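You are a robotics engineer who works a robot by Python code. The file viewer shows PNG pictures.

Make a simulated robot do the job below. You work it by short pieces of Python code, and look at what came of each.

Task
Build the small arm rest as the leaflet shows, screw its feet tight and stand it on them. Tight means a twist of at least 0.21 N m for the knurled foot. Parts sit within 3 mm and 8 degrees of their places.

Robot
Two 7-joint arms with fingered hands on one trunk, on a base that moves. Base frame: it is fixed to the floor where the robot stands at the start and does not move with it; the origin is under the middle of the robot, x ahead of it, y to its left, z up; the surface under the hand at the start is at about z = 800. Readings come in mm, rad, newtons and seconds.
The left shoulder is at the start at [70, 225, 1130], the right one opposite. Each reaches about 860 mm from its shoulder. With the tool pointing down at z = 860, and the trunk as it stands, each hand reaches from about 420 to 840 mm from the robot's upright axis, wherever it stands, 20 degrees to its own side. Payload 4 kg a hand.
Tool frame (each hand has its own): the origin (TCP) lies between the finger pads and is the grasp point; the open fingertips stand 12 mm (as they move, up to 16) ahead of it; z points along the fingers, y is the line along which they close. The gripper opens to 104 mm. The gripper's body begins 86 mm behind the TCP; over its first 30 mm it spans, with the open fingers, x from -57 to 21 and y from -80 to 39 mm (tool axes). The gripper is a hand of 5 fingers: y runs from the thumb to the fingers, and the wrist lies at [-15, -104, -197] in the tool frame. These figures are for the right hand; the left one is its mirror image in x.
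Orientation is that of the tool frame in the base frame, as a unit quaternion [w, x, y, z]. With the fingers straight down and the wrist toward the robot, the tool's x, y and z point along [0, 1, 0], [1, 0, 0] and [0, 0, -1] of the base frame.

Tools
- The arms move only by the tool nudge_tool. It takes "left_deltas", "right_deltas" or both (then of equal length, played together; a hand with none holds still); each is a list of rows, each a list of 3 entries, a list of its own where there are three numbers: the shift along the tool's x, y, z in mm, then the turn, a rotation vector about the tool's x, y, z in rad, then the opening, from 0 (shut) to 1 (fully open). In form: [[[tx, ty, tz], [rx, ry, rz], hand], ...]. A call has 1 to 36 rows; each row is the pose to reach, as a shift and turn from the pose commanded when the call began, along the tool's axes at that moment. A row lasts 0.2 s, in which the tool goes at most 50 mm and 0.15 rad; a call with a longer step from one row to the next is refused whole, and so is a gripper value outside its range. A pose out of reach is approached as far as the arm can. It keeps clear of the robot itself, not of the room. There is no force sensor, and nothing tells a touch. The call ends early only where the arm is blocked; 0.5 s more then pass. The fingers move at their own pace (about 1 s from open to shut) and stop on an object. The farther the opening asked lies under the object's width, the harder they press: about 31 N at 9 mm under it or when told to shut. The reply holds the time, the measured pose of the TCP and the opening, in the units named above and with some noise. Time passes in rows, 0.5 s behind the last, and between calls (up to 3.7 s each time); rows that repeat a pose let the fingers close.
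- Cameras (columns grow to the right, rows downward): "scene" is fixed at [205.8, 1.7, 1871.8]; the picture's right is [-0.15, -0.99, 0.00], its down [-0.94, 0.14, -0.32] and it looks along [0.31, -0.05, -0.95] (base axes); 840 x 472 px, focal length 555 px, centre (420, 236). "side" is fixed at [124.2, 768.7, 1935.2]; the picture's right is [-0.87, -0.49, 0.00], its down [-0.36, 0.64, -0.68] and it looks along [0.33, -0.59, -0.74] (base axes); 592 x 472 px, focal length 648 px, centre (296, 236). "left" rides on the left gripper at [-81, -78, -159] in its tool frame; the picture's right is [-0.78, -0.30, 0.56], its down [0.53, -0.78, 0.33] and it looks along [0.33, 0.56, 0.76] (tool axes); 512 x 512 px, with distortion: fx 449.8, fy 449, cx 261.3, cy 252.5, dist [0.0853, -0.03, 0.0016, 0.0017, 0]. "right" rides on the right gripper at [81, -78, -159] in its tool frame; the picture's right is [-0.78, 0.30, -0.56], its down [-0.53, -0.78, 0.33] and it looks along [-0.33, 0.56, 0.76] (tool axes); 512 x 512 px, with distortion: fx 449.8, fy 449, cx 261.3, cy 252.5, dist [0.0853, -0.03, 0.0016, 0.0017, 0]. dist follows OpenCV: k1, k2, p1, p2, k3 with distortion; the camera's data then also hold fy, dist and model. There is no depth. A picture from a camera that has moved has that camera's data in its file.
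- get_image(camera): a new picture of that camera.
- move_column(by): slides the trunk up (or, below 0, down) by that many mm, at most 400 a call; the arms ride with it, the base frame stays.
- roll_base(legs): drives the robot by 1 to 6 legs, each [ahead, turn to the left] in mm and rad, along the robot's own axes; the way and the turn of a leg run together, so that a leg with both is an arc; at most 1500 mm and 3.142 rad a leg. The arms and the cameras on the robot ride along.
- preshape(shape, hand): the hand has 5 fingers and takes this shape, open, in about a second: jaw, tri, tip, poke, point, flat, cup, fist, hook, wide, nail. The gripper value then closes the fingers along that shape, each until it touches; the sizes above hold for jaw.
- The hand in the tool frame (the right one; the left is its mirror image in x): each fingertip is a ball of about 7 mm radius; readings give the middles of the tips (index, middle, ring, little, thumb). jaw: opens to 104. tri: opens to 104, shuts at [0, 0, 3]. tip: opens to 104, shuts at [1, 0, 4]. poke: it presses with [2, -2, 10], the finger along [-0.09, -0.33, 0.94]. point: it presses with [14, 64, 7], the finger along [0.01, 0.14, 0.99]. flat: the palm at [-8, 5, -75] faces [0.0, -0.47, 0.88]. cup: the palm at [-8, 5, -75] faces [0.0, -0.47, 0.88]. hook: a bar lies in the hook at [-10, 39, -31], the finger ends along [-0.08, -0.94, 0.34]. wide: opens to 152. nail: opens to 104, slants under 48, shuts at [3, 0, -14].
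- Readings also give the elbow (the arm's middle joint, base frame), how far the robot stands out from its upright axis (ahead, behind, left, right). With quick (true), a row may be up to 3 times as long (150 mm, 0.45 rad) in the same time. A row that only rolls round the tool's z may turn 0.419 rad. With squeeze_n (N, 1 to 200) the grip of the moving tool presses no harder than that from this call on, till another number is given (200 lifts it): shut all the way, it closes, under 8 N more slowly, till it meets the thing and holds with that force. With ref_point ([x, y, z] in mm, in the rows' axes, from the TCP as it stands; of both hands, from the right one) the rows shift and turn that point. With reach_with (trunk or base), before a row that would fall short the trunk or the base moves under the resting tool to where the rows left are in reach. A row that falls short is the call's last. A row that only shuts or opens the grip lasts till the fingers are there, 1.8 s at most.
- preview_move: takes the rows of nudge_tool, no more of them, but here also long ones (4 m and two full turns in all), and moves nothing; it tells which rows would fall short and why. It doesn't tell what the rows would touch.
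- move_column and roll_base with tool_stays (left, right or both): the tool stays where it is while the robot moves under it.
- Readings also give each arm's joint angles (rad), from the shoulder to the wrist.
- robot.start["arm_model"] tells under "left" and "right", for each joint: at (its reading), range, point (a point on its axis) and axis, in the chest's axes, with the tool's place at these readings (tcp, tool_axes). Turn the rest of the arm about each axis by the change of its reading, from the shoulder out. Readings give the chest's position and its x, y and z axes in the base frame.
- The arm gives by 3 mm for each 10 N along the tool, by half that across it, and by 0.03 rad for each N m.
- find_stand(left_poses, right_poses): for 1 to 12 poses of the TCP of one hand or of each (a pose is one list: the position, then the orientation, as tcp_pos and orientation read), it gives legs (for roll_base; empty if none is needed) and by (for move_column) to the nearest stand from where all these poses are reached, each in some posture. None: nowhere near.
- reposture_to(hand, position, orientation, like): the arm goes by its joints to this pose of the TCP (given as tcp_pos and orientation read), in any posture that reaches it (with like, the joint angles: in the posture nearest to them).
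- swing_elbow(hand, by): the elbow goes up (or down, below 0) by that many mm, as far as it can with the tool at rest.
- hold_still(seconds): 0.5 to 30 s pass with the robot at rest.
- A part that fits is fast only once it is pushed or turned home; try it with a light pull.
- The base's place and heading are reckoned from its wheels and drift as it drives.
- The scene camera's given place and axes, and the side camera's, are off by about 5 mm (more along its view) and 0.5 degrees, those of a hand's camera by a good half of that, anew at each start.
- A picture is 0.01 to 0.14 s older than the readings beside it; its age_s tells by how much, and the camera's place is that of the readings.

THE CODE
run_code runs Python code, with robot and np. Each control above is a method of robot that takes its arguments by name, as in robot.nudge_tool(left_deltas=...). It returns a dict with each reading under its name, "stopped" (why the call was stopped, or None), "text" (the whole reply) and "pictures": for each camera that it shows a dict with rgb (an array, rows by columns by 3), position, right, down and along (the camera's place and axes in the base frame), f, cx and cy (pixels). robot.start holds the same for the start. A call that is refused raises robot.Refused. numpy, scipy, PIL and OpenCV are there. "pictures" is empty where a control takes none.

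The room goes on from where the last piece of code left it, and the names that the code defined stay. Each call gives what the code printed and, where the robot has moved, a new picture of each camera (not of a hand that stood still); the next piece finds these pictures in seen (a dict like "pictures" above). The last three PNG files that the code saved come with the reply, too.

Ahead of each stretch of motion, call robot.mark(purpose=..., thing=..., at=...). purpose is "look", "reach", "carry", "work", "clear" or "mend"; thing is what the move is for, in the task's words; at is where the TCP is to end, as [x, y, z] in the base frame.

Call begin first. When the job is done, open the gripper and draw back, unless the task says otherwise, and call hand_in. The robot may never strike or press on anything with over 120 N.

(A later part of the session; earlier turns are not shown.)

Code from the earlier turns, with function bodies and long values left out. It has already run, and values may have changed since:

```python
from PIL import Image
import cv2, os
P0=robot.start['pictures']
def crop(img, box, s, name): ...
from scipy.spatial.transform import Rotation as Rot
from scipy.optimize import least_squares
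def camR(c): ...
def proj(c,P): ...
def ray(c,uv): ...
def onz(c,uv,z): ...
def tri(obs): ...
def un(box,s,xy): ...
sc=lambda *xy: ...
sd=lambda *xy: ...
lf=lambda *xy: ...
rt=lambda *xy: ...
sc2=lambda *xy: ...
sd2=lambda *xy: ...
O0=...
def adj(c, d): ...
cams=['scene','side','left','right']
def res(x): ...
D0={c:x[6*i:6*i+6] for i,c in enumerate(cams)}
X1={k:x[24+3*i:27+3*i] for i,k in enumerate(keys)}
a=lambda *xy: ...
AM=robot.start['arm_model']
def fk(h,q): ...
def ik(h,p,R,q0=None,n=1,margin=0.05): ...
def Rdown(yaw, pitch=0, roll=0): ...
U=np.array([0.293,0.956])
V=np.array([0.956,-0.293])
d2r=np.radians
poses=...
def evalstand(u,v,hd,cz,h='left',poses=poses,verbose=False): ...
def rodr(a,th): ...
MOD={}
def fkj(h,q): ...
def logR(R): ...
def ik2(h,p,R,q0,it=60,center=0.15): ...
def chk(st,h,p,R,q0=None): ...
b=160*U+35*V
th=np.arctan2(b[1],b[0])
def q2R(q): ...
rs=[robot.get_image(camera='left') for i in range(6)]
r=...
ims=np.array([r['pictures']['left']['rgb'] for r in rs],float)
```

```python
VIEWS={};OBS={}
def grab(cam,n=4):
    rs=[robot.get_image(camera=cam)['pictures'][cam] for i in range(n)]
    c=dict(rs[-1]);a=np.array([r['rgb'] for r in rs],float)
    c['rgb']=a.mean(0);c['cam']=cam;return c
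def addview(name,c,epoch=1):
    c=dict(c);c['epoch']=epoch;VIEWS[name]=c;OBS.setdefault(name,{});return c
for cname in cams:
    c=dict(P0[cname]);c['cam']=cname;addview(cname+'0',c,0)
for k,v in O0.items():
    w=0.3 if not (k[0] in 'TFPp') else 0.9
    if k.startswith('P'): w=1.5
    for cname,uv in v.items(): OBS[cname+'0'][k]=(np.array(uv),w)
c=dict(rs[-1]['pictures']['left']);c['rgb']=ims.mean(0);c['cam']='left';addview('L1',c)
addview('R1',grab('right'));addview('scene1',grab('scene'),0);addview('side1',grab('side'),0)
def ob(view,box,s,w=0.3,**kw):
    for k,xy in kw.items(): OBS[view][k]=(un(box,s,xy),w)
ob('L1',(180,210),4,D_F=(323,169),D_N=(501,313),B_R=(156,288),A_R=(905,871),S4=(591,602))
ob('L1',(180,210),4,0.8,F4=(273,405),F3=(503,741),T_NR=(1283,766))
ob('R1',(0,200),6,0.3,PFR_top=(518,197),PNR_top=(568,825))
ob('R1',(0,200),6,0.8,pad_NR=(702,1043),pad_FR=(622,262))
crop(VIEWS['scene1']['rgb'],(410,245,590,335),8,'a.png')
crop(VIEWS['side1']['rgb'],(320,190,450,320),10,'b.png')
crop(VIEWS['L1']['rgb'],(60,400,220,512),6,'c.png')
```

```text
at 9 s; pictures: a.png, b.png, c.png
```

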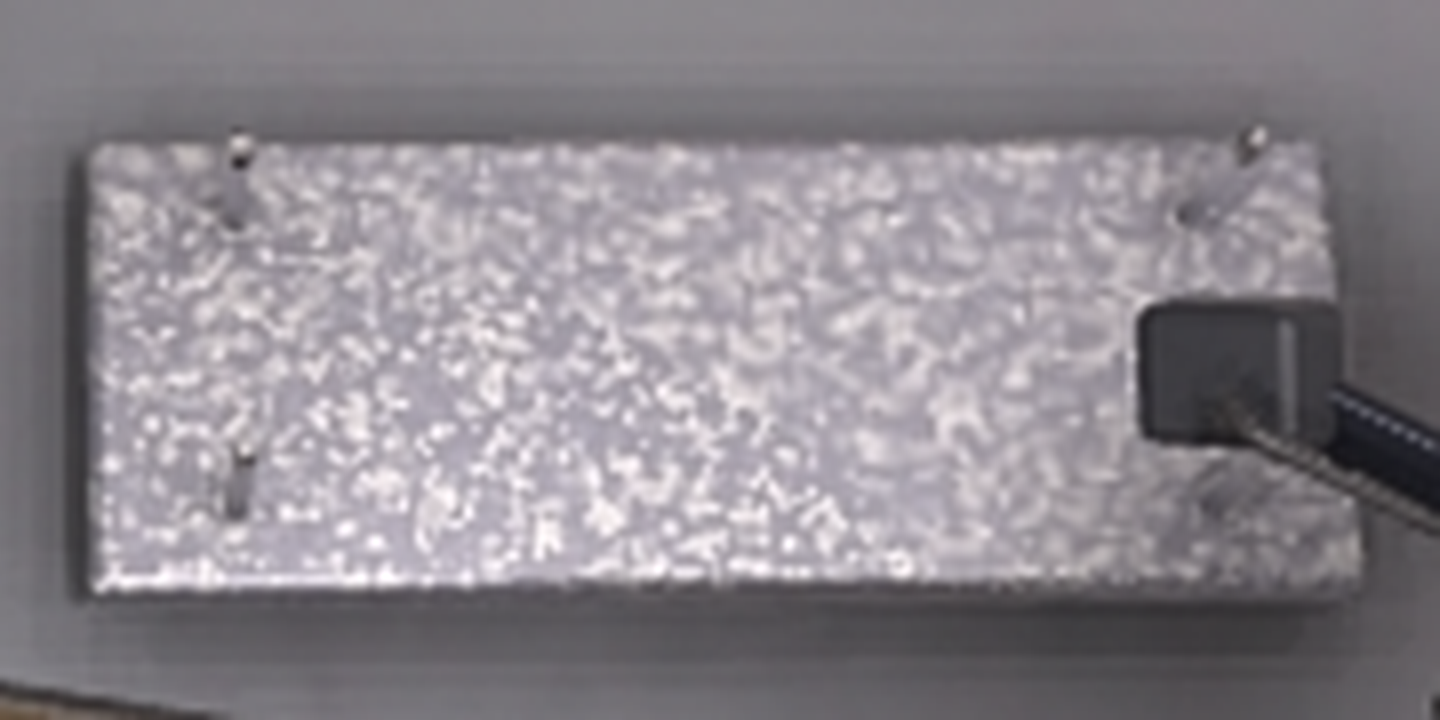

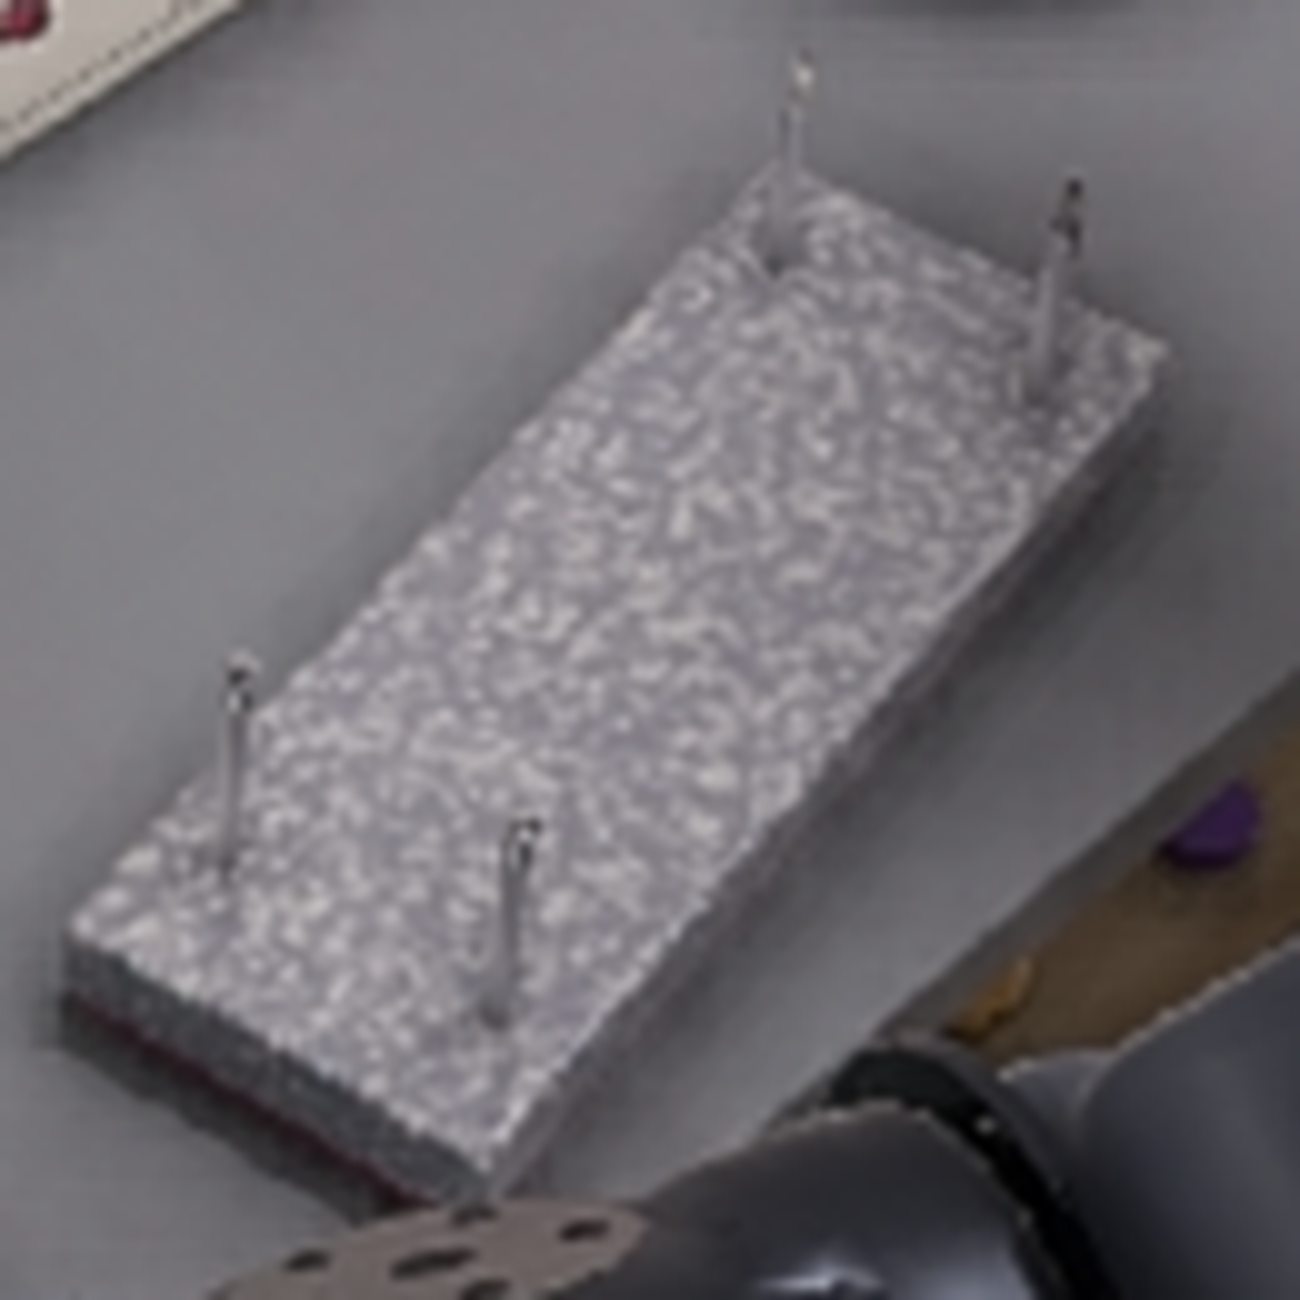

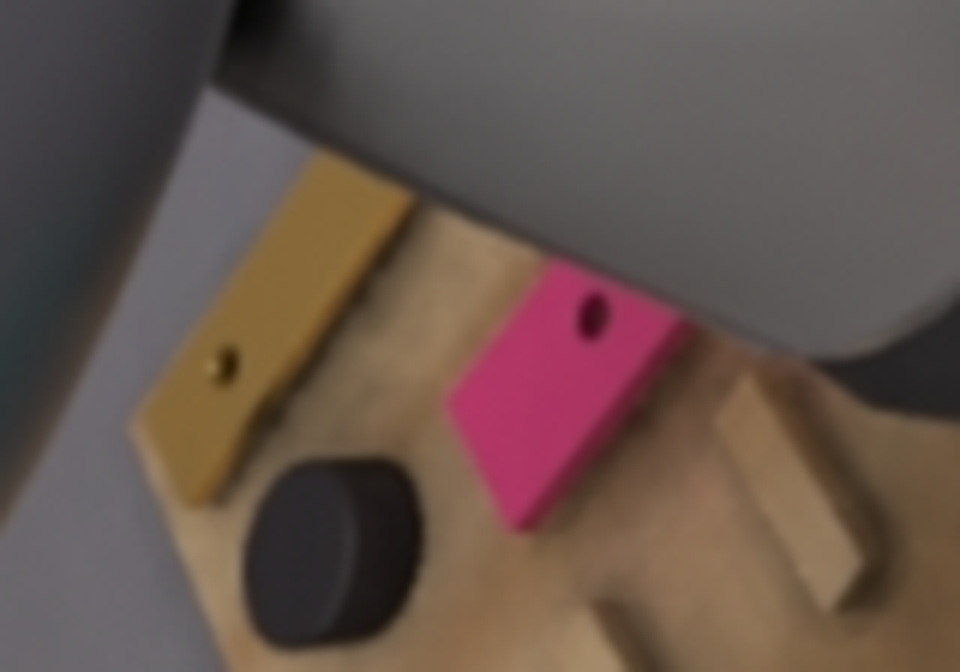

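```python
ob('L1',(60,400),6,0.4,B_L=(221,366),C_L=(593,316)); ob('L1',(60,400),6,0.8,F1=(298,553))
ob('scene1',(410,245),8,0.5,PFL_top=(240,143),PFR_top=(1257,137))
ob('scene1',(410,245),8,0.9,pad_FL=(88,143),pad_FR=(1316,143),pad_NL=(93,590),pad_NR=(1364,578),PNL_top=(246,447))
ob('side1',(320,190),10,0.7,PFL_top=(243,662),PNL_top=(527,826),PFR_top=(802,60),PNR_top=(1075,186))
ob('side1',(320,190),10,0.9,pad_FL=(62,925),pad_NL=(492,1180),pad_NR=(1170,342),pad_FR=(782,156))
for v in ('scene0','side0'):
    for k in ('PFL_top','PNL_top','pad_FL','pad_NL','pad_NR'): OBS[v].pop(k,None)
OBS['side0'].pop('PNR_top')
CAL={c:D0[c].copy() for c in cams};EP=np.zeros(3);PN={};XP=dict(X1)
def cview(c,D=None,E=None,pn=None):
    D=CAL[c['cam']] if D is None else D;E=EP if E is None else E
    R=camR(c);pos=np.asarray(c['position'],float)+R.T@D[:3]
    R=Rot.from_rotvec(D[3:6]).as_matrix().T@R
    if c.get('epoch',1)==0:
        Rz=rodr(np.array([0,0,1.]),E[2]);pos=Rz@pos+np.r_[E[:2],0];R=R@Rz.T
    if pn is not None:
        pos=pos+pn[:3];R=R@Rot.from_rotvec(pn[3:]).as_matrix().T
    c2=dict(c);c2['position']=pos;c2['right'],c2['down'],c2['along']=R;return c2
def V_(n): return cview(VIEWS[n],pn=PN.get(n))
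SAMEZ=[('S1','S2'),('S2','S3'),('S3','S4'),('A_L','A_R'),('B_L','B_R'),('D_F','D_N'),('F1','F2'),('F2','F3'),('F3','F4'),('T_NL','T_NR'),('T_NR','T_FL'),('T_FL','T_FR'),
 ('PFL_top','PNL_top'),('PNL_top','PNR_top'),('PNR_top','PFR_top'),('pad_FL','pad_NL'),('pad_NL','pad_NR'),('pad_NR','pad_FR'),('PFL_b','PNL_b'),('PNL_b','PNR_b')]
SAMED=[(('A_L','A_R'),('B_L','B_R')),(('A_L','A_R'),('PNL_top','PNR_top')),(('PFL_top','PFR_top'),('PNL_top','PNR_top')),(('C_L','C_R'),('D_F','D_N')),(('D_F','D_N'),('PFL_top','PNL_top')),(('PFR_top','PNR_top'),('PFL_top','PNL_top')),(('PFL_top','PNR_top'),('PFR_top','PNL_top'))]
EXTRA=[]
def BA(show=True,pw=(0.35,0.0012)):
    global EP
    from scipy.sparse import lil_matrix
    pk=sorted({k for v in OBS.values() for k in v})
    for k in pk:
        if k not in XP:
            o=[(V_(n),OBS[n][k][0]) for n in OBS if k in OBS[n]]
            XP[k]=tri(o)[0] if len(o)>1 else onz(o[0][0],o[0][1],820)
    hv=[n for n in OBS if OBS[n] and VIEWS[n]['cam'] in('left','right')]
    iv={n:27+6*i for i,n in enumerate(hv)};o0=27+6*len(hv);ip={k:o0+3*i for i,k in enumerate(pk)}
    x0=np.r_[np.concatenate([CAL[c] for c in cams]),EP,np.concatenate([PN.get(n,np.zeros(6)) for n in hv]),np.concatenate([XP[k] for k in pk])]
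    pre={n:(list(OBS[n]),np.array([OBS[n][k][0] for k in OBS[n]]),np.array([OBS[n][k][1] for k in OBS[n]])) for n in OBS if OBS[n]}
    def res(x,rep=False):
        r=[];X={k:x[ip[k]:ip[k]+3] for k in pk}
        for n,(ks,uv,w) in pre.items():
            c=VIEWS[n];i=cams.index(c['cam'])
            cv=cview(c,x[6*i:6*i+6],x[24:27],x[iv[n]:iv[n]+6] if n in iv else None)
            e=proj(cv,np.array([X[k] for k in ks]))-uv
            r.append((e/w[:,None]).ravel())
            if rep:
                for k,ee,ww in zip(ks,e,w):
                    if np.abs(ee).max()>2.2*ww: print('  big',n,k,ee)
        for i,c in enumerate(cams):
            s=1 if c in('scene','side') else .55
            r.append(x[6*i:6*i+3]/np.array([4,4,7])/s);r.append(x[6*i+3:6*i+6]/0.007/s)
        r.append(x[24:27]/np.array([6,6,0.015]))
        for n in hv: r.append(x[iv[n]:iv[n]+3]/pw[0]);r.append(x[iv[n]+3:iv[n]+6]/pw[1])
        r.append([(X[a][2]-X[b][2])/0.15 for a,b in SAMEZ if a in X and b in X])
        r.append([(np.linalg.norm(X[a]-X[b])-np.linalg.norm(X[c]-X[d]))/0.1 for (a,b),(c,d) in SAMED if all(k in X for k in(a,b,c,d))])
        for f in EXTRA: r.append(np.atleast_1d(f(X)))
        r.append((x[o0:]-x0[o0:])/100)
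        return np.concatenate(r)
    s=least_squares(res,x0,x_scale='jac',loss='soft_l1',f_scale=2.0,max_nfev=30);x=s.x
    for i,c in enumerate(cams): CAL[c]=x[6*i:6*i+6].copy()
    EP=x[24:27].copy()
    for n in hv: PN[n]=x[iv[n]:iv[n]+6].copy()
    sd_=np.sqrt(np.diag(np.linalg.inv(s.jac.T@s.jac)))
    for k in pk: XP[k]=x[ip[k]:ip[k]+3].copy()
    res(x,True);print('cost',round(s.cost,1),'n',len(s.fun)-len(x)-3*len(pk),'EP',EP[:2],np.degrees(EP[2]))
    for i,c in enumerate(cams): print(c,CAL[c][:3],np.degrees(CAL[c][3:]),'+-',sd_[6*i:6*i+3],np.degrees(sd_[6*i+3:6*i+6]))
    for k in pk:
        if show is True or (show and any(k.startswith(s_) for s_ in show)): print(k,XP[k],'+-',sd_[ip[k]:ip[k]+3])
BA()
print([round(np.linalg.norm(XP[a]-XP[b]),2) for a,b in [('A_L','A_R'),('D_F','D_N')]])
```

```text
cost 19.1 n 118 EP [-1.37  1.27] 0.5144695755485628
scene [-3.48 -2.41  0.78] [-0.04 -0.    0.02] +- [3.2  3.05 3.87] [0.17 0.16 0.16]
side [-0.79 -1.56 -0.58] [0.21 0.08 0.07] +- [3.21 3.22 5.35] [0.14 0.15 0.16]
left [ 0.13 -0.59  2.32] [-0.04 -0.04 -0.01] +- [1.73 1.66 2.74] [0.13 0.15 0.13]
right [-0.27  1.81 -2.62] [ 0.07  0.2  -0.19] +- [1.75 1.83 2.77] [0.17 0.19 0.19]
A_L [700.32 299.38 807.  ] +- [2.94 2.47 3.91]
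A_R [636.57  76.13 807.  ] +- [2.49 1.89 3.91]
B_L [921.83 253.25 813.73] +- [3.83 2.58 3.95]
B_R [861.93  28.94 813.72] +- [3.46 2.14 3.95]
C_L [843.01 203.87 816.06] +- [3.43 2.34 3.89]
C_R [823.35 136.19 809.85] +- [3.43 2.21 4.2 ]
D_F [829.18 -15.85 807.95] +- [3.37 2.1  4.04]
D_N [761.36   4.31 807.97] +- [3.03 2.   4.04]
F1 [880.95 262.99 817.56] +- [3.81 2.65 3.98]
F2 [761.87 166.23 817.56] +- [3.23 2.25 3.98]
F3 [715.71  89.12 817.56] +- [2.87 2.05 3.98]
F4 [807.24  44.61 817.56] +- [3.33 2.11 3.99]
PFL_b [474.16 -65.58 827.48] +- [3.26 3.34 5.93]
PFL_top [474.16 -65.11 897.18] +- [2.1  1.94 3.68]
PFR_top [ 443.56 -295.26  897.21] +- [2.06 2.57 3.67]
PNL_b [403.26 -56.53 827.48] +- [3.05 3.26 5.93]
PNL_top [404.   -55.78 897.18] +- [1.98 1.93 3.68]
PNR_b [ 373.02 -286.5   827.49] +- [3.13 4.15 5.93]
PNR_top [ 373.38 -285.92  897.19] +- [1.96 2.55 3.67]
S1 [757.95 286.62 852.96] +- [3.09 2.47 3.63]
S2 [735.44 209.13 852.94] +- [2.91 2.22 3.63]
S3 [712.62 131.79 852.93] +- [2.75 2.04 3.63]
S4 [690.27  53.86 852.92] +- [2.62 1.9  3.63]
T_FL [952.89 280.7  801.5 ] +- [4.44 2.85 4.18]
T_FR [857.47 -47.63 801.5 ] +- [3.81 2.34 4.19]
T_NL [682.89 359.65 801.5 ] +- [3.16 2.81 4.18]
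T_NR [587.37  31.8  801.5 ] +- [2.37 1.9  4.18]
pad_FL [498.06 -33.92 827.63] +- [2.6  2.43 4.61]
pad_FR [ 457.81 -330.98  827.64] +- [2.38 3.04 4.62]
pad_NL [388.43 -19.42 827.63] +- [2.43 2.42 4.61]
pad_NR [ 350.63 -317.92  827.64] +- [2.13 2.94 4.61]
[np.float64(232.17), np.float64(70.76)]
at 9 s; pictures: none, as the robot has not moved
```

```python
LAST={};CMD={};OPEN={'left':1.0,'right':1.0};HIST=[]
def upd(r):
    LAST.update({k:v for k,v in r.items() if k not in('pictures',)});HIST.append({k:v for k,v in r.items() if k not in('pictures','text')});return r
def meas(h): return np.array(LAST[h+'_tcp_pos'],float),q2R(LAST[h+'_orientation'])
def sync(h): CMD[h]=meas(h)
def yawof(R): return np.degrees(np.arctan2(R[1,1],R[0,1]))
def status(hs=('left','right')):
    print('t',LAST['time_s'],'stopped',LAST['stopped'],'chest',LAST['chest position'])
    for h in hs:
        p,R=meas(h);e=p-CMD[h][0]
        print(h,p,'yaw %.2f'%yawof(R),'zaxis',np.array2string(R[:,2],precision=3),'err',e,np.array2string(logR(R@CMD[h][1].T),precision=4),'w',LAST[h+'_grip_width'],'elbow',LAST[h+'_elbow'],'q',LAST[h+'_joint angles'])
def rows_of(h,poses):
    p0,R0=CMD[h]
    return [[(R0.T@(p-p0)).round(3).tolist(),logR(R0.T@R).round(5).tolist(),float(np.clip(o,0,1))] for p,R,o in poses]
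def dense(h,wps,blend=0.0,start=None):
    # wps: list of (p,R,open); corners are rounded by blend (mm)
    p0,R0=CMD[h] if start is None else start[:2];pts=[(p0,R0,OPEN[h] if start is None else start[2])]
    for w in wps: pts.append((np.array(w[0],float),pts[-1][1] if w[1] is None else w[1],pts[-1][2] if w[2] is None else w[2]))
    def lerp(a,b,t): return (a[0]+(b[0]-a[0])*t,a[1]@Rot.from_rotvec(logR(a[1].T@b[1])*t).as_matrix(),a[2]+(b[2]-a[2])*t)
    out=[pts[0]];cur=pts[0]
    for i in range(1,len(pts)):
        if i<len(pts)-1 and blend>0:
            l0=np.linalg.norm(pts[i][0]-pts[i-1][0])+1e-6;l1=np.linalg.norm(pts[i+1][0]-pts[i][0])+1e-6
            A=lerp(pts[i],pts[i-1],min(0.45,blend/l0));B=lerp(pts[i],pts[i+1],min(0.45,blend/l1))
            out+=[lerp(cur,A,t) for t in np.linspace(0,1,21)[1:]]
            out+=[lerp(lerp(A,pts[i],t),lerp(pts[i],B,t),t) for t in np.linspace(0,1,21)[1:]];cur=B
        else:
            out+=[lerp(cur,pts[i],t) for t in np.linspace(0,1,21)[1:]];cur=pts[i]
    s=[0]
    for a,b in zip(out[:-1],out[1:]): s.append(s[-1]+max(np.linalg.norm(b[0]-a[0]),np.linalg.norm(logR(a[1].T@b[1]))*50/0.15,1e-4))
    s=np.array(s)
    def at(x):
        i=min(max(np.searchsorted(s,x)-1,0),len(s)-2);return lerp(out[i],out[i+1],(x-s[i])/(s[i+1]-s[i]))
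    return s[-1],at
def path(h,wps,step=42,blend=40,n=None,ease=True,start=None):
    L,at=dense(h,wps,blend,start)
    def prof(n):
        w=np.ones(n)
        if ease and n>=4: w[0]=.55;w[-1]=.4;w[-2]=.8
        return w/w.sum()
    if n is None:
        n=max(1,int(np.ceil(L/step)))
        while prof(n).max()*L>step: n+=1
    return [at(x) for x in np.cumsum(prof(n))*L]
def play(left=None,right=None,preview=False,quiet=False,**kw):
    d={}
    n=max(len(x) for x in(left,right) if x is not None)
    for h,ps in(('left',left),('right',right)):
        if ps is not None: d[h+'_deltas']=rows_of(h,list(ps)+[ps[-1]]*(n-len(ps)))
    if preview:
        r=robot.preview_move(**d);print(n,'rows:',r['text']);return r
    r=upd(robot.nudge_tool(**d,**kw))
    for h,ps in(('left',left),('right',right)):
        if ps is not None: CMD[h]=(ps[-1][0].copy(),ps[-1][1].copy());OPEN[h]=ps[-1][2]
    if r['stopped']: print('STOPPED',r['stopped'],'|',r['text'][:400])
    if not quiet: status([h for h,ps in(('left',left),('right',right)) if ps is not None])
    return r
robot.mark(purpose="reach",thing="long strip",at=[668,188,808])
r=upd(robot.preshape(shape='nail',hand='left'));print(r['text'])
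sync('left');sync('right')
Ac=(XP['A_L']+XP['A_R'])/2;d=XP['A_L']-XP['A_R'];yawA=np.arctan2(-d[0],d[1]);print(Ac,np.degrees(yawA))
pl=path('left',[(np.r_[Ac[:2],900],Rdown(yawA),0.33)])
r=play(left=pl,preview=True);print({k:v for k,v in r.items() if k not in('text',)})
```

```text
time_s: 9.6
left_tcp_pos: [641.3, 48.8, 1008.2]
left_orientation: [0.0, 0.911, 0.412, 0.0]
left_grip_width: 97.8
left_shape: nail
left_fingertips: [[-0.4, 58.1, 2.0], [8.7, -3.9, -42.5], [25.3, -7.3, -51.6], [36.2, -9.6, -57.5], [0.6, -59.0, 2.2]]
left_joint angles: [0.841, 1.059, -0.405, 2.185, 1.059, -1.719, 0.731]
left_elbow: [571.0, 383.0, 1029.4]
right_tcp_pos: [344.5, -308.7, 1031.6]
right_orientation: [0.0, 0.912, 0.411, 0.0]
right_grip_width: 103.6
right_shape: jaw
right_fingertips: [[5.3, 58.0, 2.5], [-10.6, 58.4, 4.2], [-27.6, 59.6, -0.5], [-42.9, 57.3, -18.7], [0.3, -58.9, 1.8]]
right_joint angles: [1.845, 0.883, -1.543, 2.15, 1.232, -1.485, 1.281]
right_elbow: [-15.7, -396.7, 1192.0]
trunk travel left (down, up): [-625.0, 315.0]
robot x, y, heading: [78.2, 141.6, -0.721]
stands out: [572.0, 270.0, 590.0, 531.0]
chest position: [80.1, 142.1, 1129.5]
chest axes: [[0.75, -0.6615, -0.0001], [0.6615, 0.75, -0.0001], [0.0001, 0.0, 1.0]]
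[668.45 187.75 807.  ] -15.9354957452261
6 rows: every row is in reach
left fingertips at the last pose, as now bent (base frame): [[724.0, 171.0, 898.0], [667.0, 197.0, 944.0], [668.0, 213.0, 952.0], [670.0, 224.0, 960.0], [611.0, 203.0, 898.0]]
{'stopped': None, 'every row is in reach': '', 'left fingertips at the last pose, as now bent (base frame)': [[724.0, 171.0, 898.0], [667.0, 197.0, 944.0], [668.0, 213.0, 952.0], [670.0, 224.0, 960.0], [611.0, 203.0, 898.0]], 'pictures': {}}
at 10 s; pictures: scene, left, side
```

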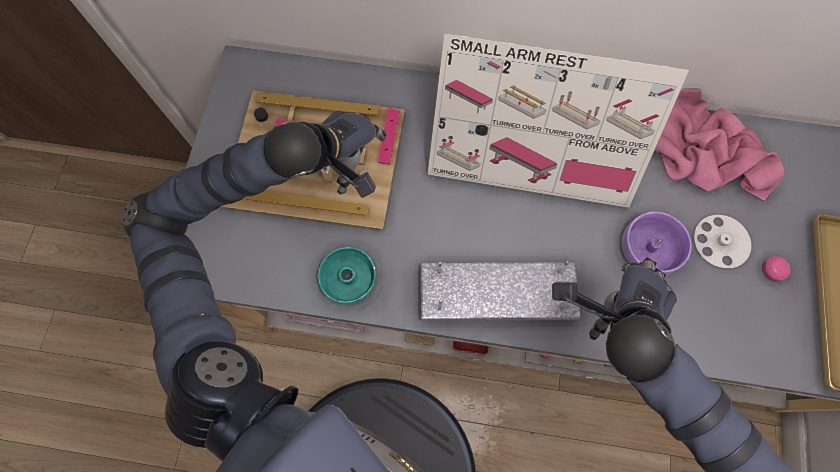

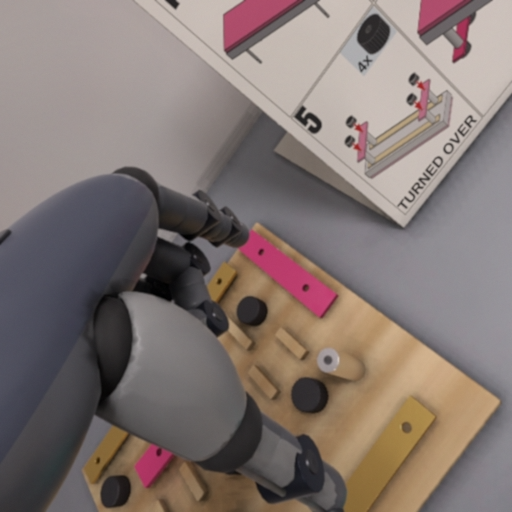

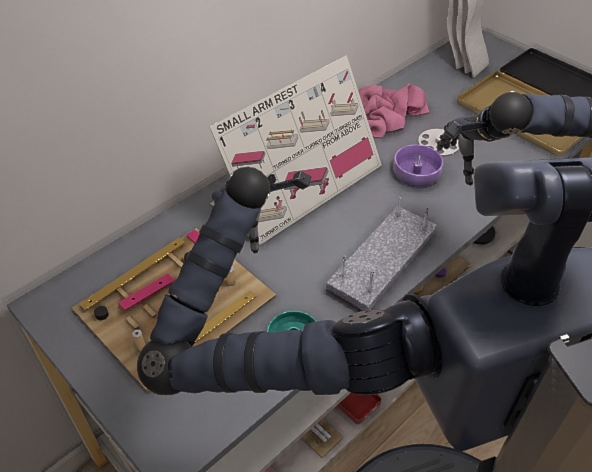

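```python
r=play(left=pl);print(LAST['left_fingertips'])
def overlay(c,box,s,name,pts=None,polys=None,gain=1.0):
    x0,y0,x1,y1=box
    im=cv2.resize(np.clip(np.asarray(c['rgb'],np.float32)[y0:y1,x0:x1]*gain,0,255),None,fx=s,fy=s,interpolation=cv2.INTER_CUBIC)
    im=np.ascontiguousarray(np.clip(im,0,255).astype(np.uint8))
    for k,p in (pts or {}).items():
        if (np.asarray(p)-c['position'])@c['along']<20: continue
        u=(proj(c,p)[0]-[x0,y0])*s
        if 0<=u[0]<im.shape[1] and 0<=u[1]<im.shape[0]:
            cv2.circle(im,tuple(int(v) for v in u),2,(0,255,0),-1);cv2.putText(im,'%s %d,%d'%(k,u[0],u[1]),(int(u[0])+14,int(u[1])-14),0,0.5,(0,255,255),1,cv2.LINE_AA)
    for i,P in enumerate(polys or []):
        col=(0,255,0)
        if isinstance(P,tuple):P,col=P
        u=(proj(c,P)-[x0,y0])*s-0.5
        cv2.polylines(im,[(u*16).round().astype(np.int32)],False,col,1,cv2.LINE_AA,4)
    if name: Image.fromarray(im).save(name)
    return im
addview('L2',grab('left'))
overlay(V_('L2'),(200,0,512,300),4,'a.png');overlay(V_('L2'),(200,212,512,512),4,'b.png')
print({k:((proj(V_('L2'),p)[0]).round(1).tolist()) for k,p in XP.items() if k[0] in 'ABCDSFT'})
```

```text
t 13.4 stopped None chest [79.2, 142.5, 1131.3]
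left [668.5 186.7 898.7] yaw -16.26 zaxis [ 0.002 -0.003 -1.   ] err [ 0.05 -1.05 -1.3 ] [-0.0032 -0.0024 -0.0057] w 34.3 elbow [488.5, 505.2, 1211.6] q [0.269, 1.847, -0.559, 2.313, 0.888, -0.965, 1.414]
[[-3.4, 20.9, -15.6], [8.1, -3.6, -48.7], [25.5, -7.1, -56.4], [36.0, -8.1, -63.0], [-1.9, -24.1, -16.2]]
{'A_L': [205.2, 447.9], 'A_R': [562.4, 260.0], 'B_L': [133.5, 209.5], 'B_R': [338.6, 33.1], 'C_L': [200.6, 215.5], 'C_R': [273.0, 167.4], 'D_F': [415.1, -0.8], 'D_N': [468.7, 53.6], 'S1': [135.5, 357.2], 'S2': [228.4, 295.3], 'S3': [341.0, 221.3], 'S4': [487.0, 124.8], 'F1': [138.3, 240.9], 'F2': [283.7, 238.7], 'F3': [414.9, 187.6], 'F4': [368.1, 71.6], 'T_NL': [161.6, 534.9], 'T_NR': [773.1, 259.6], 'T_FL': [116.1, 218.0], 'T_FR': [422.7, -40.5]}
at 13 s; pictures: scene, left, side, a.png, b.png
```

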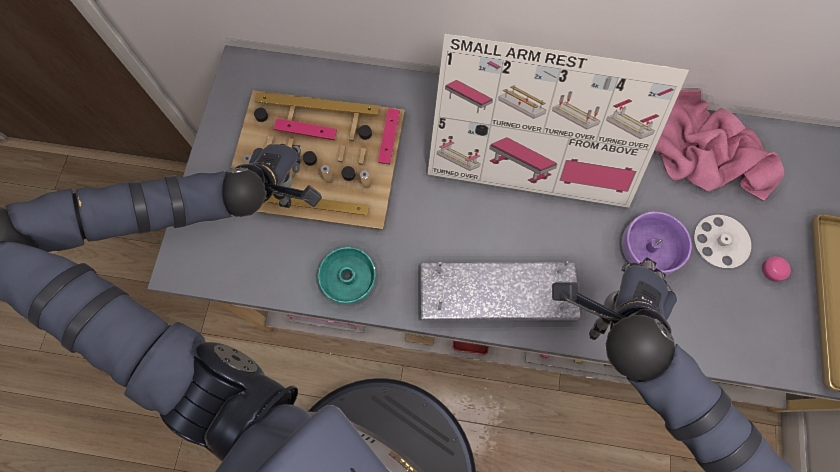

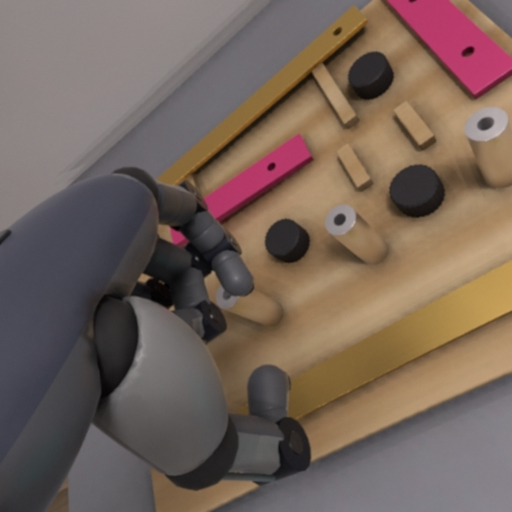

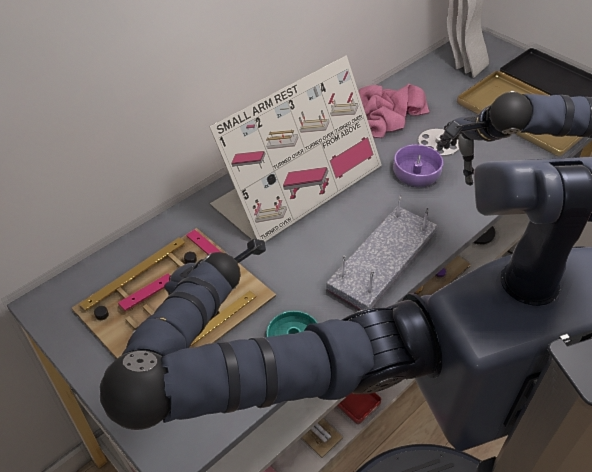

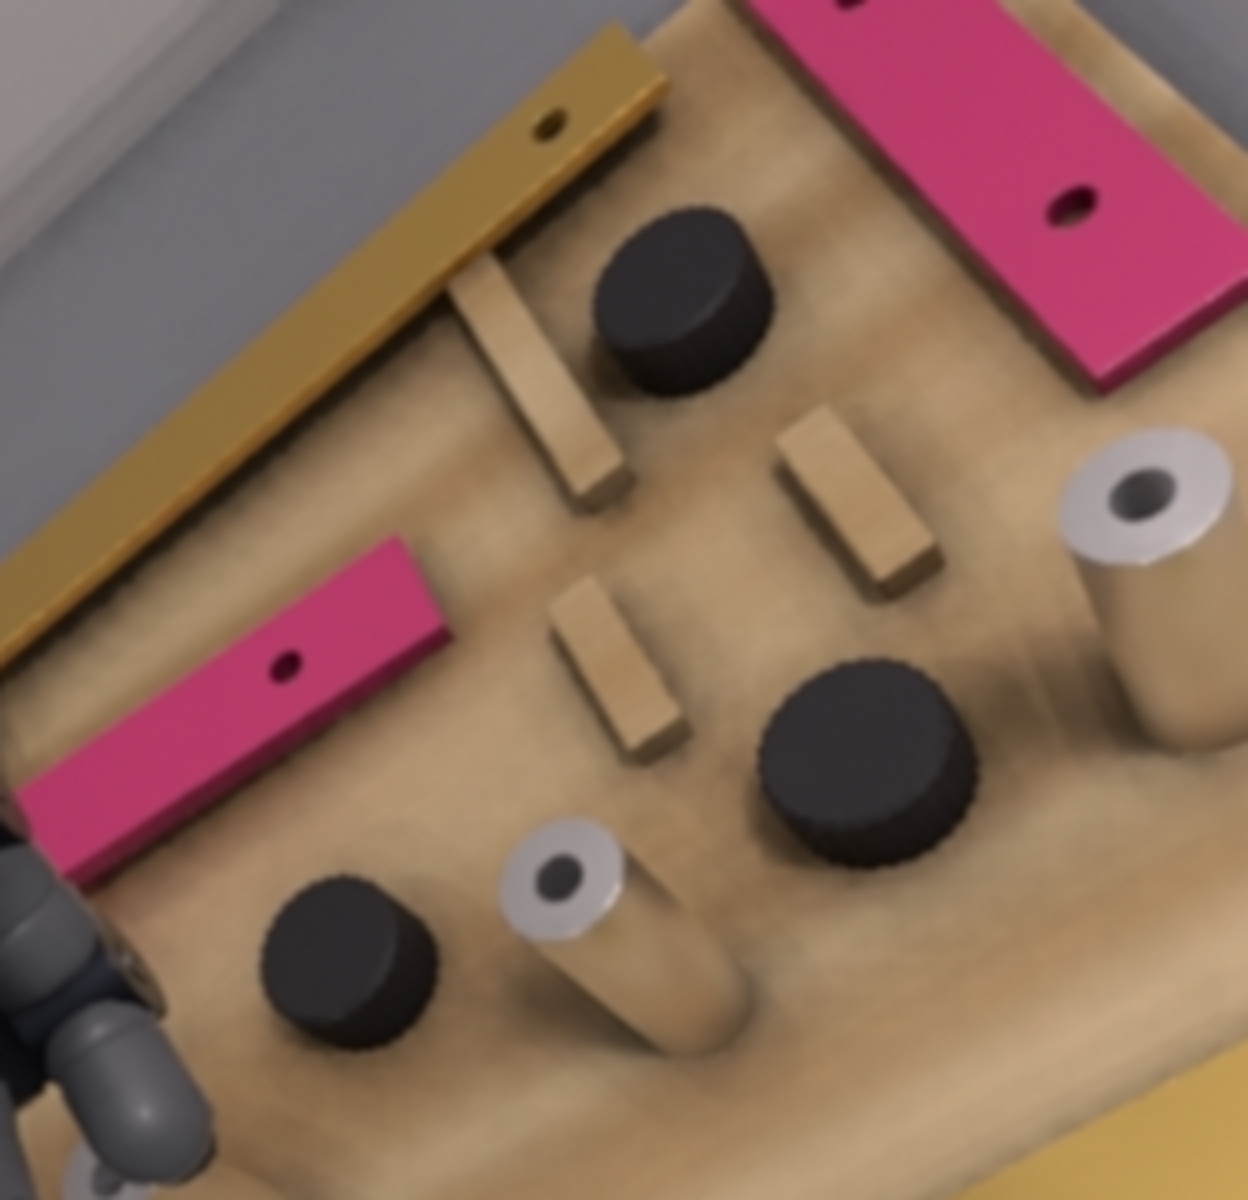

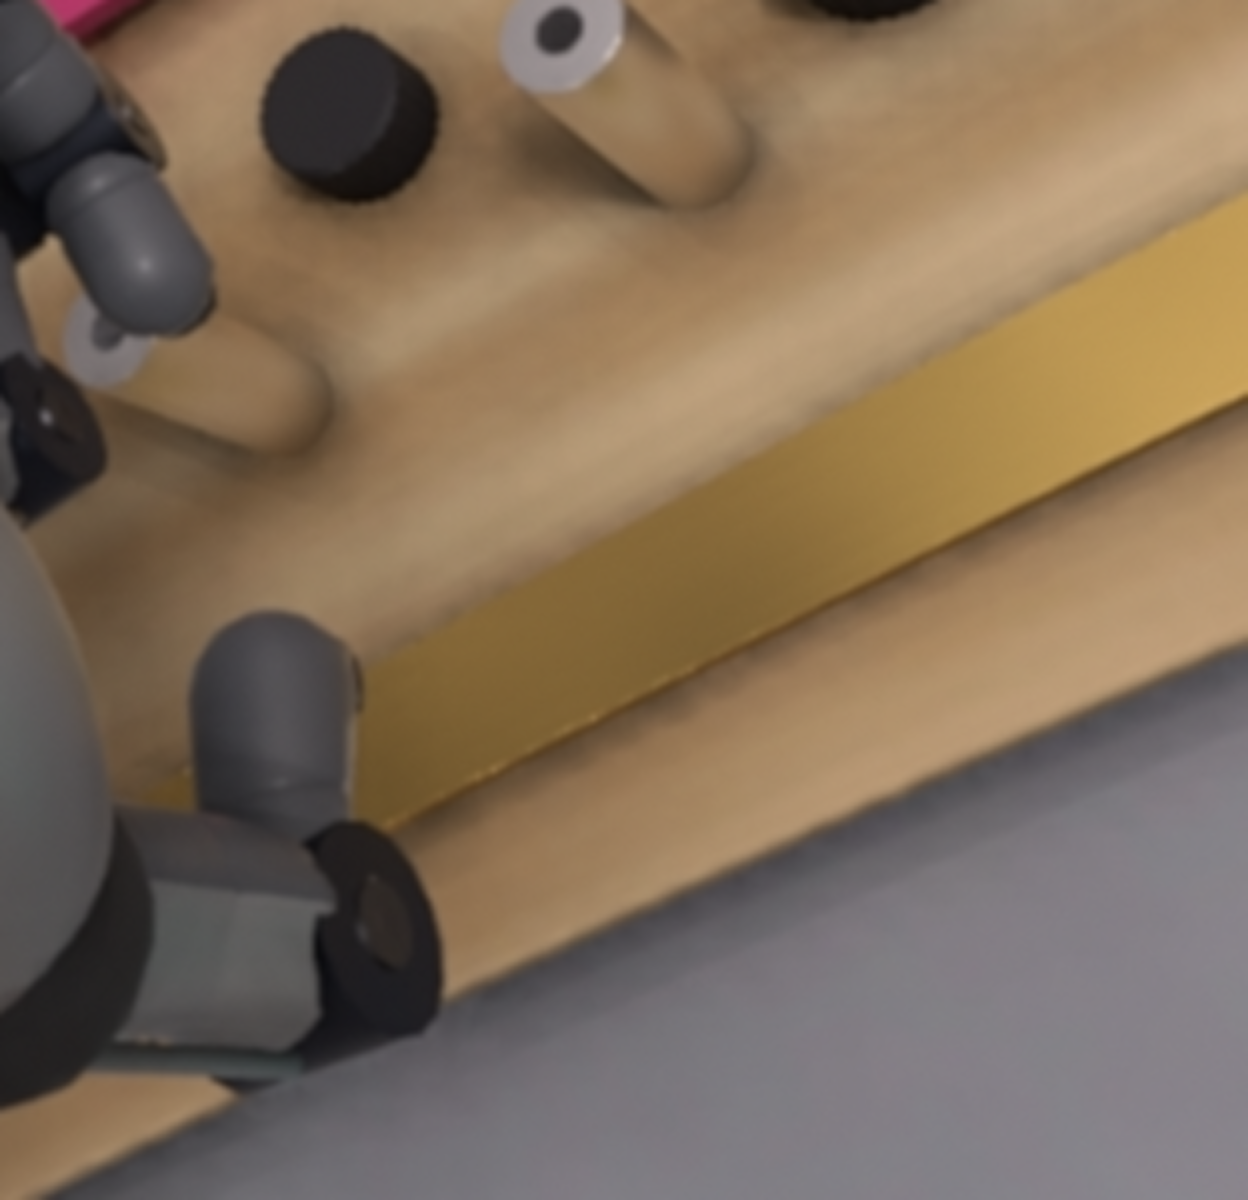

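```python
ob('L2',(200,0),4,0.3,B_R=(549.5,125),C_R=(286,666),D_N=(1072,205),S4=(1142.5,494.5),S3=(559.5,877.5))
ob('L2',(200,0),4,0.8,F4=(672,277),F3=(855,743),F2=(330,952))
BA(show=['A','S','PN'])
def circ(c0,r,n=(0,0,1),N=48):
    n=np.array(n,float);n/=np.linalg.norm(n);a=np.cross(n,[1,0,0] if abs(n[0])<.9 else [0,1,0]);a/=np.linalg.norm(a);b=np.cross(n,a)
    t=np.linspace(0,2*np.pi,N+1);return np.asarray(c0)+r*(np.outer(np.cos(t),a)+np.outer(np.sin(t),b))
def ball(c,p,r): return circ(p,r,np.asarray(p)-c['position'])
# nominal mount from readings
def mount_from(r,h):
    c=r['pictures'][h];p=np.array(r[h+'_tcp_pos']);R=q2R(r[h+'_orientation'])
    return R.T@(c['position']-p),camR(c)@R
print(mount_from(robot.start,'left'));
c=VIEWS['L2'];p,R=meas('left');print(R.T@(c['position']-p),np.array2string(camR(c)@R,precision=4))
c=VIEWS['L1'];print(np.array2string(mount_from(robot.start,'left')[1],precision=4),np.array2string(mount_from(robot.start,'right')[1],precision=4))
cv=cview(VIEWS['L2']);tips=[p+R@np.array(t) for t in LAST['left_fingertips']]
overlay(cv,(180,220,340,440),6,'a.png',polys=[ball(cv,tips[0],7),ball(cv,tips[4],7)],gain=1.4)
```

```text
big scene0 A_L [0.72 0.59]
cost 22.3 n 134 EP [-0.51  0.61] 0.5375637541852316
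scene [-3.39 -1.98  2.04] [-0.05 -0.06  0.07] +- [3.08 2.96 3.28] [0.16 0.16 0.16]
side [-1.33 -1.27  1.24] [0.24 0.13 0.11] +- [3.15 3.13 4.55] [0.13 0.14 0.15]
left [ 0.01 -0.5   0.88] [-0.04 -0.1   0.02] +- [1.56 1.28 2.44] [0.12 0.14 0.12]
right [-0.95  1.71 -4.16] [ 0.15  0.22 -0.2 ] +- [1.68 1.63 2.61] [0.17 0.19 0.19]
A_L [699.49 298.8  809.82] +- [2.4  1.75 3.43]
A_R [635.84  76.48 809.82] +- [1.99 1.4  3.44]
PNL_b [403.35 -55.66 830.3 ] +- [2.73 3.05 5.61]
PNL_top [404.09 -54.9  899.87] +- [1.56 1.59 3.28]
PNR_b [ 373.14 -284.7   830.3 ] +- [2.87 3.92 5.61]
PNR_top [ 373.53 -284.12  899.88] +- [1.63 2.24 3.28]
S1 [757.17 286.11 855.32] +- [2.54 1.78 3.18]
S2 [734.68 208.83 855.3 ] +- [2.39 1.61 3.17]
S3 [711.97 131.65 855.26] +- [2.24 1.49 3.17]
S4 [689.4   54.36 855.24] +- [2.12 1.44 3.17]
(array([ -80.58,  -79.82, -158.9 ]), array([[-0.78, -0.3 ,  0.56],
       [ 0.54, -0.78,  0.33],
       [ 0.33,  0.56,  0.76]]))
[ -80.51  -79.56 -159.46] [[-0.7766 -0.2939  0.5572]
 [ 0.5325 -0.7789  0.3311]
 [ 0.3368  0.5538  0.7615]]
[[-0.7764 -0.2958  0.5565]
 [ 0.535  -0.7761  0.3337]
 [ 0.3333  0.5568  0.7609]] [[-0.7764  0.2938 -0.5576]
 [-0.5343 -0.7763  0.3347]
 [-0.3346  0.5577  0.7595]]
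at 13 s; pictures: a.png
```

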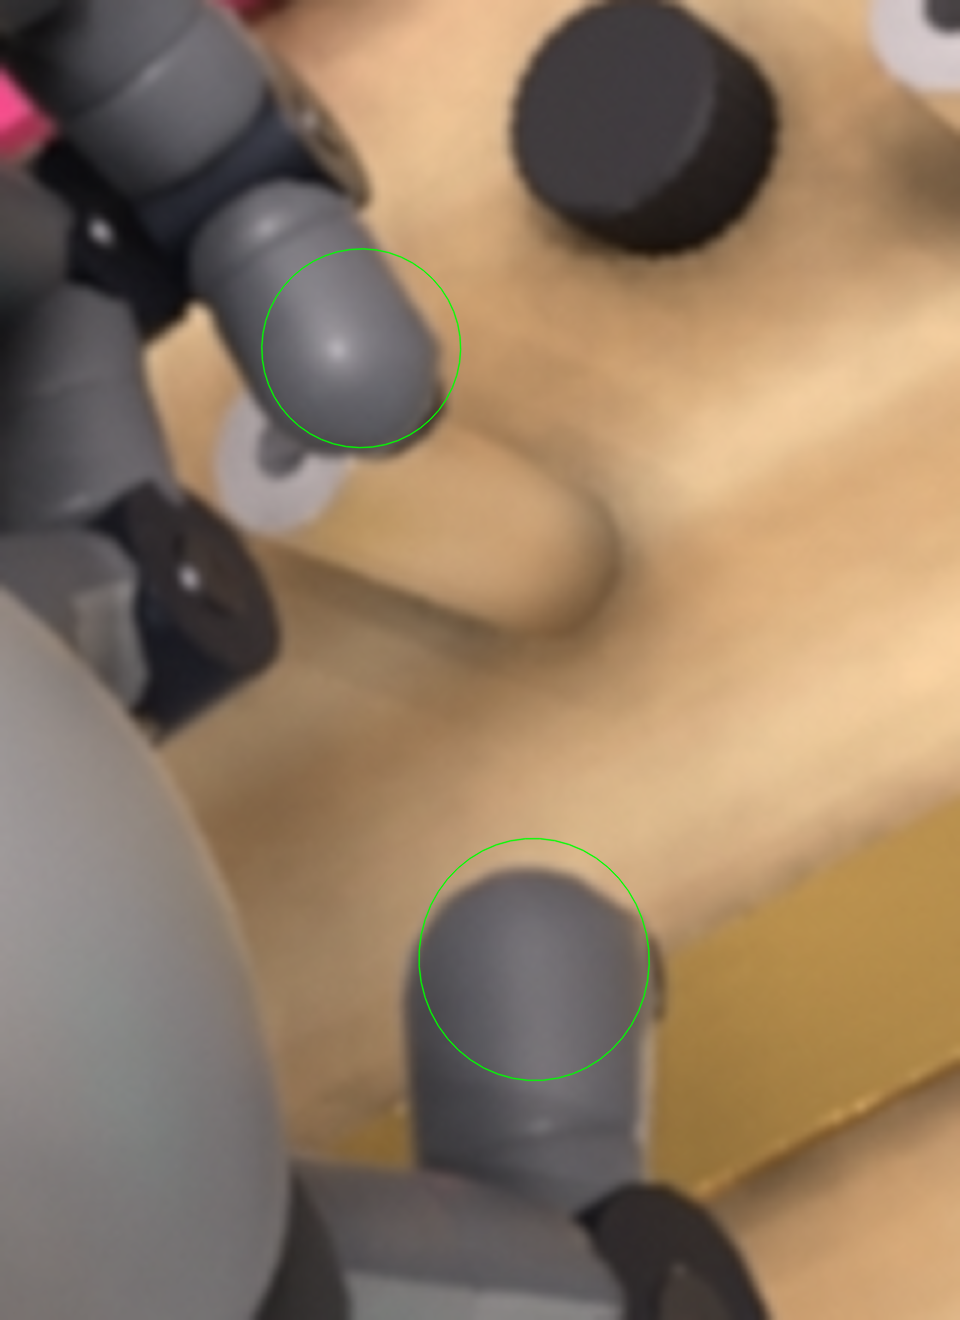

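```python
import json,glob
for f in sorted(glob.glob('pics/*_left.json'))+sorted(glob.glob('pics/*_right.json')):
    j=json.load(open(f));print(f,{k:j[k] for k in j if k in('position','right','along','age_s')})
```

```text
pics/000_left.json {'position': [404.0, 220.5, 1166.3], 'right': [-0.2966, -0.7756, -0.5572], 'along': [0.5557, 0.3344, -0.7612], 'age_s': 0.043}
pics/001_left.json {'position': [404.0, 220.5, 1166.3], 'right': [-0.2966, -0.7756, -0.5572], 'along': [0.5557, 0.3344, -0.7612], 'age_s': 0.043}
pics/003_left.json {'position': [528.0, 39.0, 1166.7], 'right': [-0.7358, -0.3859, -0.5565], 'along': [0.6371, -0.1161, -0.7619], 'age_s': 0.045}
pics/004_left.json {'position': [528.0, 39.0, 1166.7], 'right': [-0.7358, -0.3859, -0.5565], 'along': [0.6371, -0.1161, -0.7619], 'age_s': 0.045}
pics/005_left.json {'position': [528.0, 39.0, 1166.7], 'right': [-0.7358, -0.3859, -0.5565], 'along': [0.6371, -0.1161, -0.7619], 'age_s': 0.045}
pics/006_left.json {'position': [528.0, 39.0, 1166.7], 'right': [-0.7358, -0.3859, -0.5565], 'along': [0.6371, -0.1161, -0.7619], 'age_s': 0.045}
pics/007_left.json {'position': [528.0, 39.0, 1166.7], 'right': [-0.7358, -0.3859, -0.5565], 'along': [0.6371, -0.1161, -0.7619], 'age_s': 0.045}
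pics/008_left.json {'position': [528.0, 39.0, 1166.7], 'right': [-0.7358, -0.3859, -0.5565], 'along': [0.6371, -0.1161, -0.7619], 'age_s': 0.045}
pics/009_left.json {'position': [528.0, 39.0, 1166.7], 'right': [-0.7358, -0.3859, -0.5565], 'along': [0.6371, -0.1161, -0.7619], 'age_s': 0.045}
pics/024_left.json {'position': [528.2, 39.2, 1166.6], 'right': [-0.7355, -0.3864, -0.5565], 'along': [0.6372, -0.1155, -0.762], 'age_s': 0.027}
pics/026_left.json {'position': [569.2, 132.2, 1058.1], 'right': [-0.4983, -0.665, -0.5563], 'along': [0.6278, 0.1658, -0.7605], 'age_s': 0.039}
pics/027_left.json {'position': [569.2, 132.2, 1058.1], 'right': [-0.4983, -0.665, -0.5563], 'along': [0.6278, 0.1658, -0.7605], 'age_s': 0.039}
pics/028_left.json {'position': [569.2, 132.2, 1058.1], 'right': [-0.4983, -0.665, -0.5563], 'along': [0.6278, 0.1658, -0.7605], 'age_s': 0.039}
pics/029_left.json {'position': [569.2, 132.2, 1058.1], 'right': [-0.4983, -0.665, -0.5563], 'along': [0.6278, 0.1658, -0.7605], 'age_s': 0.039}
pics/030_left.json {'position': [569.2, 132.2, 1058.1], 'right': [-0.4983, -0.665, -0.5563], 'along': [0.6278, 0.1658, -0.7605], 'age_s': 0.039}
pics/000_right.json {'position': [419.2, -81.1, 1189.6], 'right': [0.2935, -0.7776, 0.5561], 'along': [0.5562, -0.3343, -0.7608], 'age_s': 0.04}
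pics/001_right.json {'position': [419.2, -81.1, 1189.6], 'right': [0.2935, -0.7776, 0.5561], 'along': [0.5562, -0.3343, -0.7608], 'age_s': 0.04}
pics/003_right.json {'position': [338.7, -196.9, 1190.3], 'right': [-0.2936, -0.7774, 0.5564], 'along': [0.1963, -0.6186, -0.7608], 'age_s': 0.042}
pics/010_right.json {'position': [338.7, -196.9, 1190.3], 'right': [-0.2936, -0.7774, 0.5564], 'along': [0.1963, -0.6186, -0.7608], 'age_s': 0.042}
pics/011_right.json {'position': [338.7, -196.9, 1190.3], 'right': [-0.2936, -0.7774, 0.5564], 'along': [0.1963, -0.6186, -0.7608], 'age_s': 0.042}
pics/012_right.json {'position': [338.7, -196.9, 1190.3], 'right': [-0.2936, -0.7774, 0.5564], 'along': [0.1963, -0.6186, -0.7608], 'age_s': 0.042}
pics/013_right.json {'position': [338.7, -196.9, 1190.3], 'right': [-0.2936, -0.7774, 0.5564], 'along': [0.1963, -0.6186, -0.7608], 'age_s': 0.042}
pics/024_right.json {'position': [339.1, -196.9, 1190.3], 'right': [-0.293, -0.7777, 0.5563], 'along': [0.1964, -0.6183, -0.761], 'age_s': 0.024}
pics/030_right.json {'position': [339.0, -197.1, 1190.2], 'right': [-0.293, -0.7777, 0.5562], 'along': [0.1963, -0.6182, -0.7611], 'age_s': 0.036}
at 13 s; pictures: none, as the robot has not moved
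```

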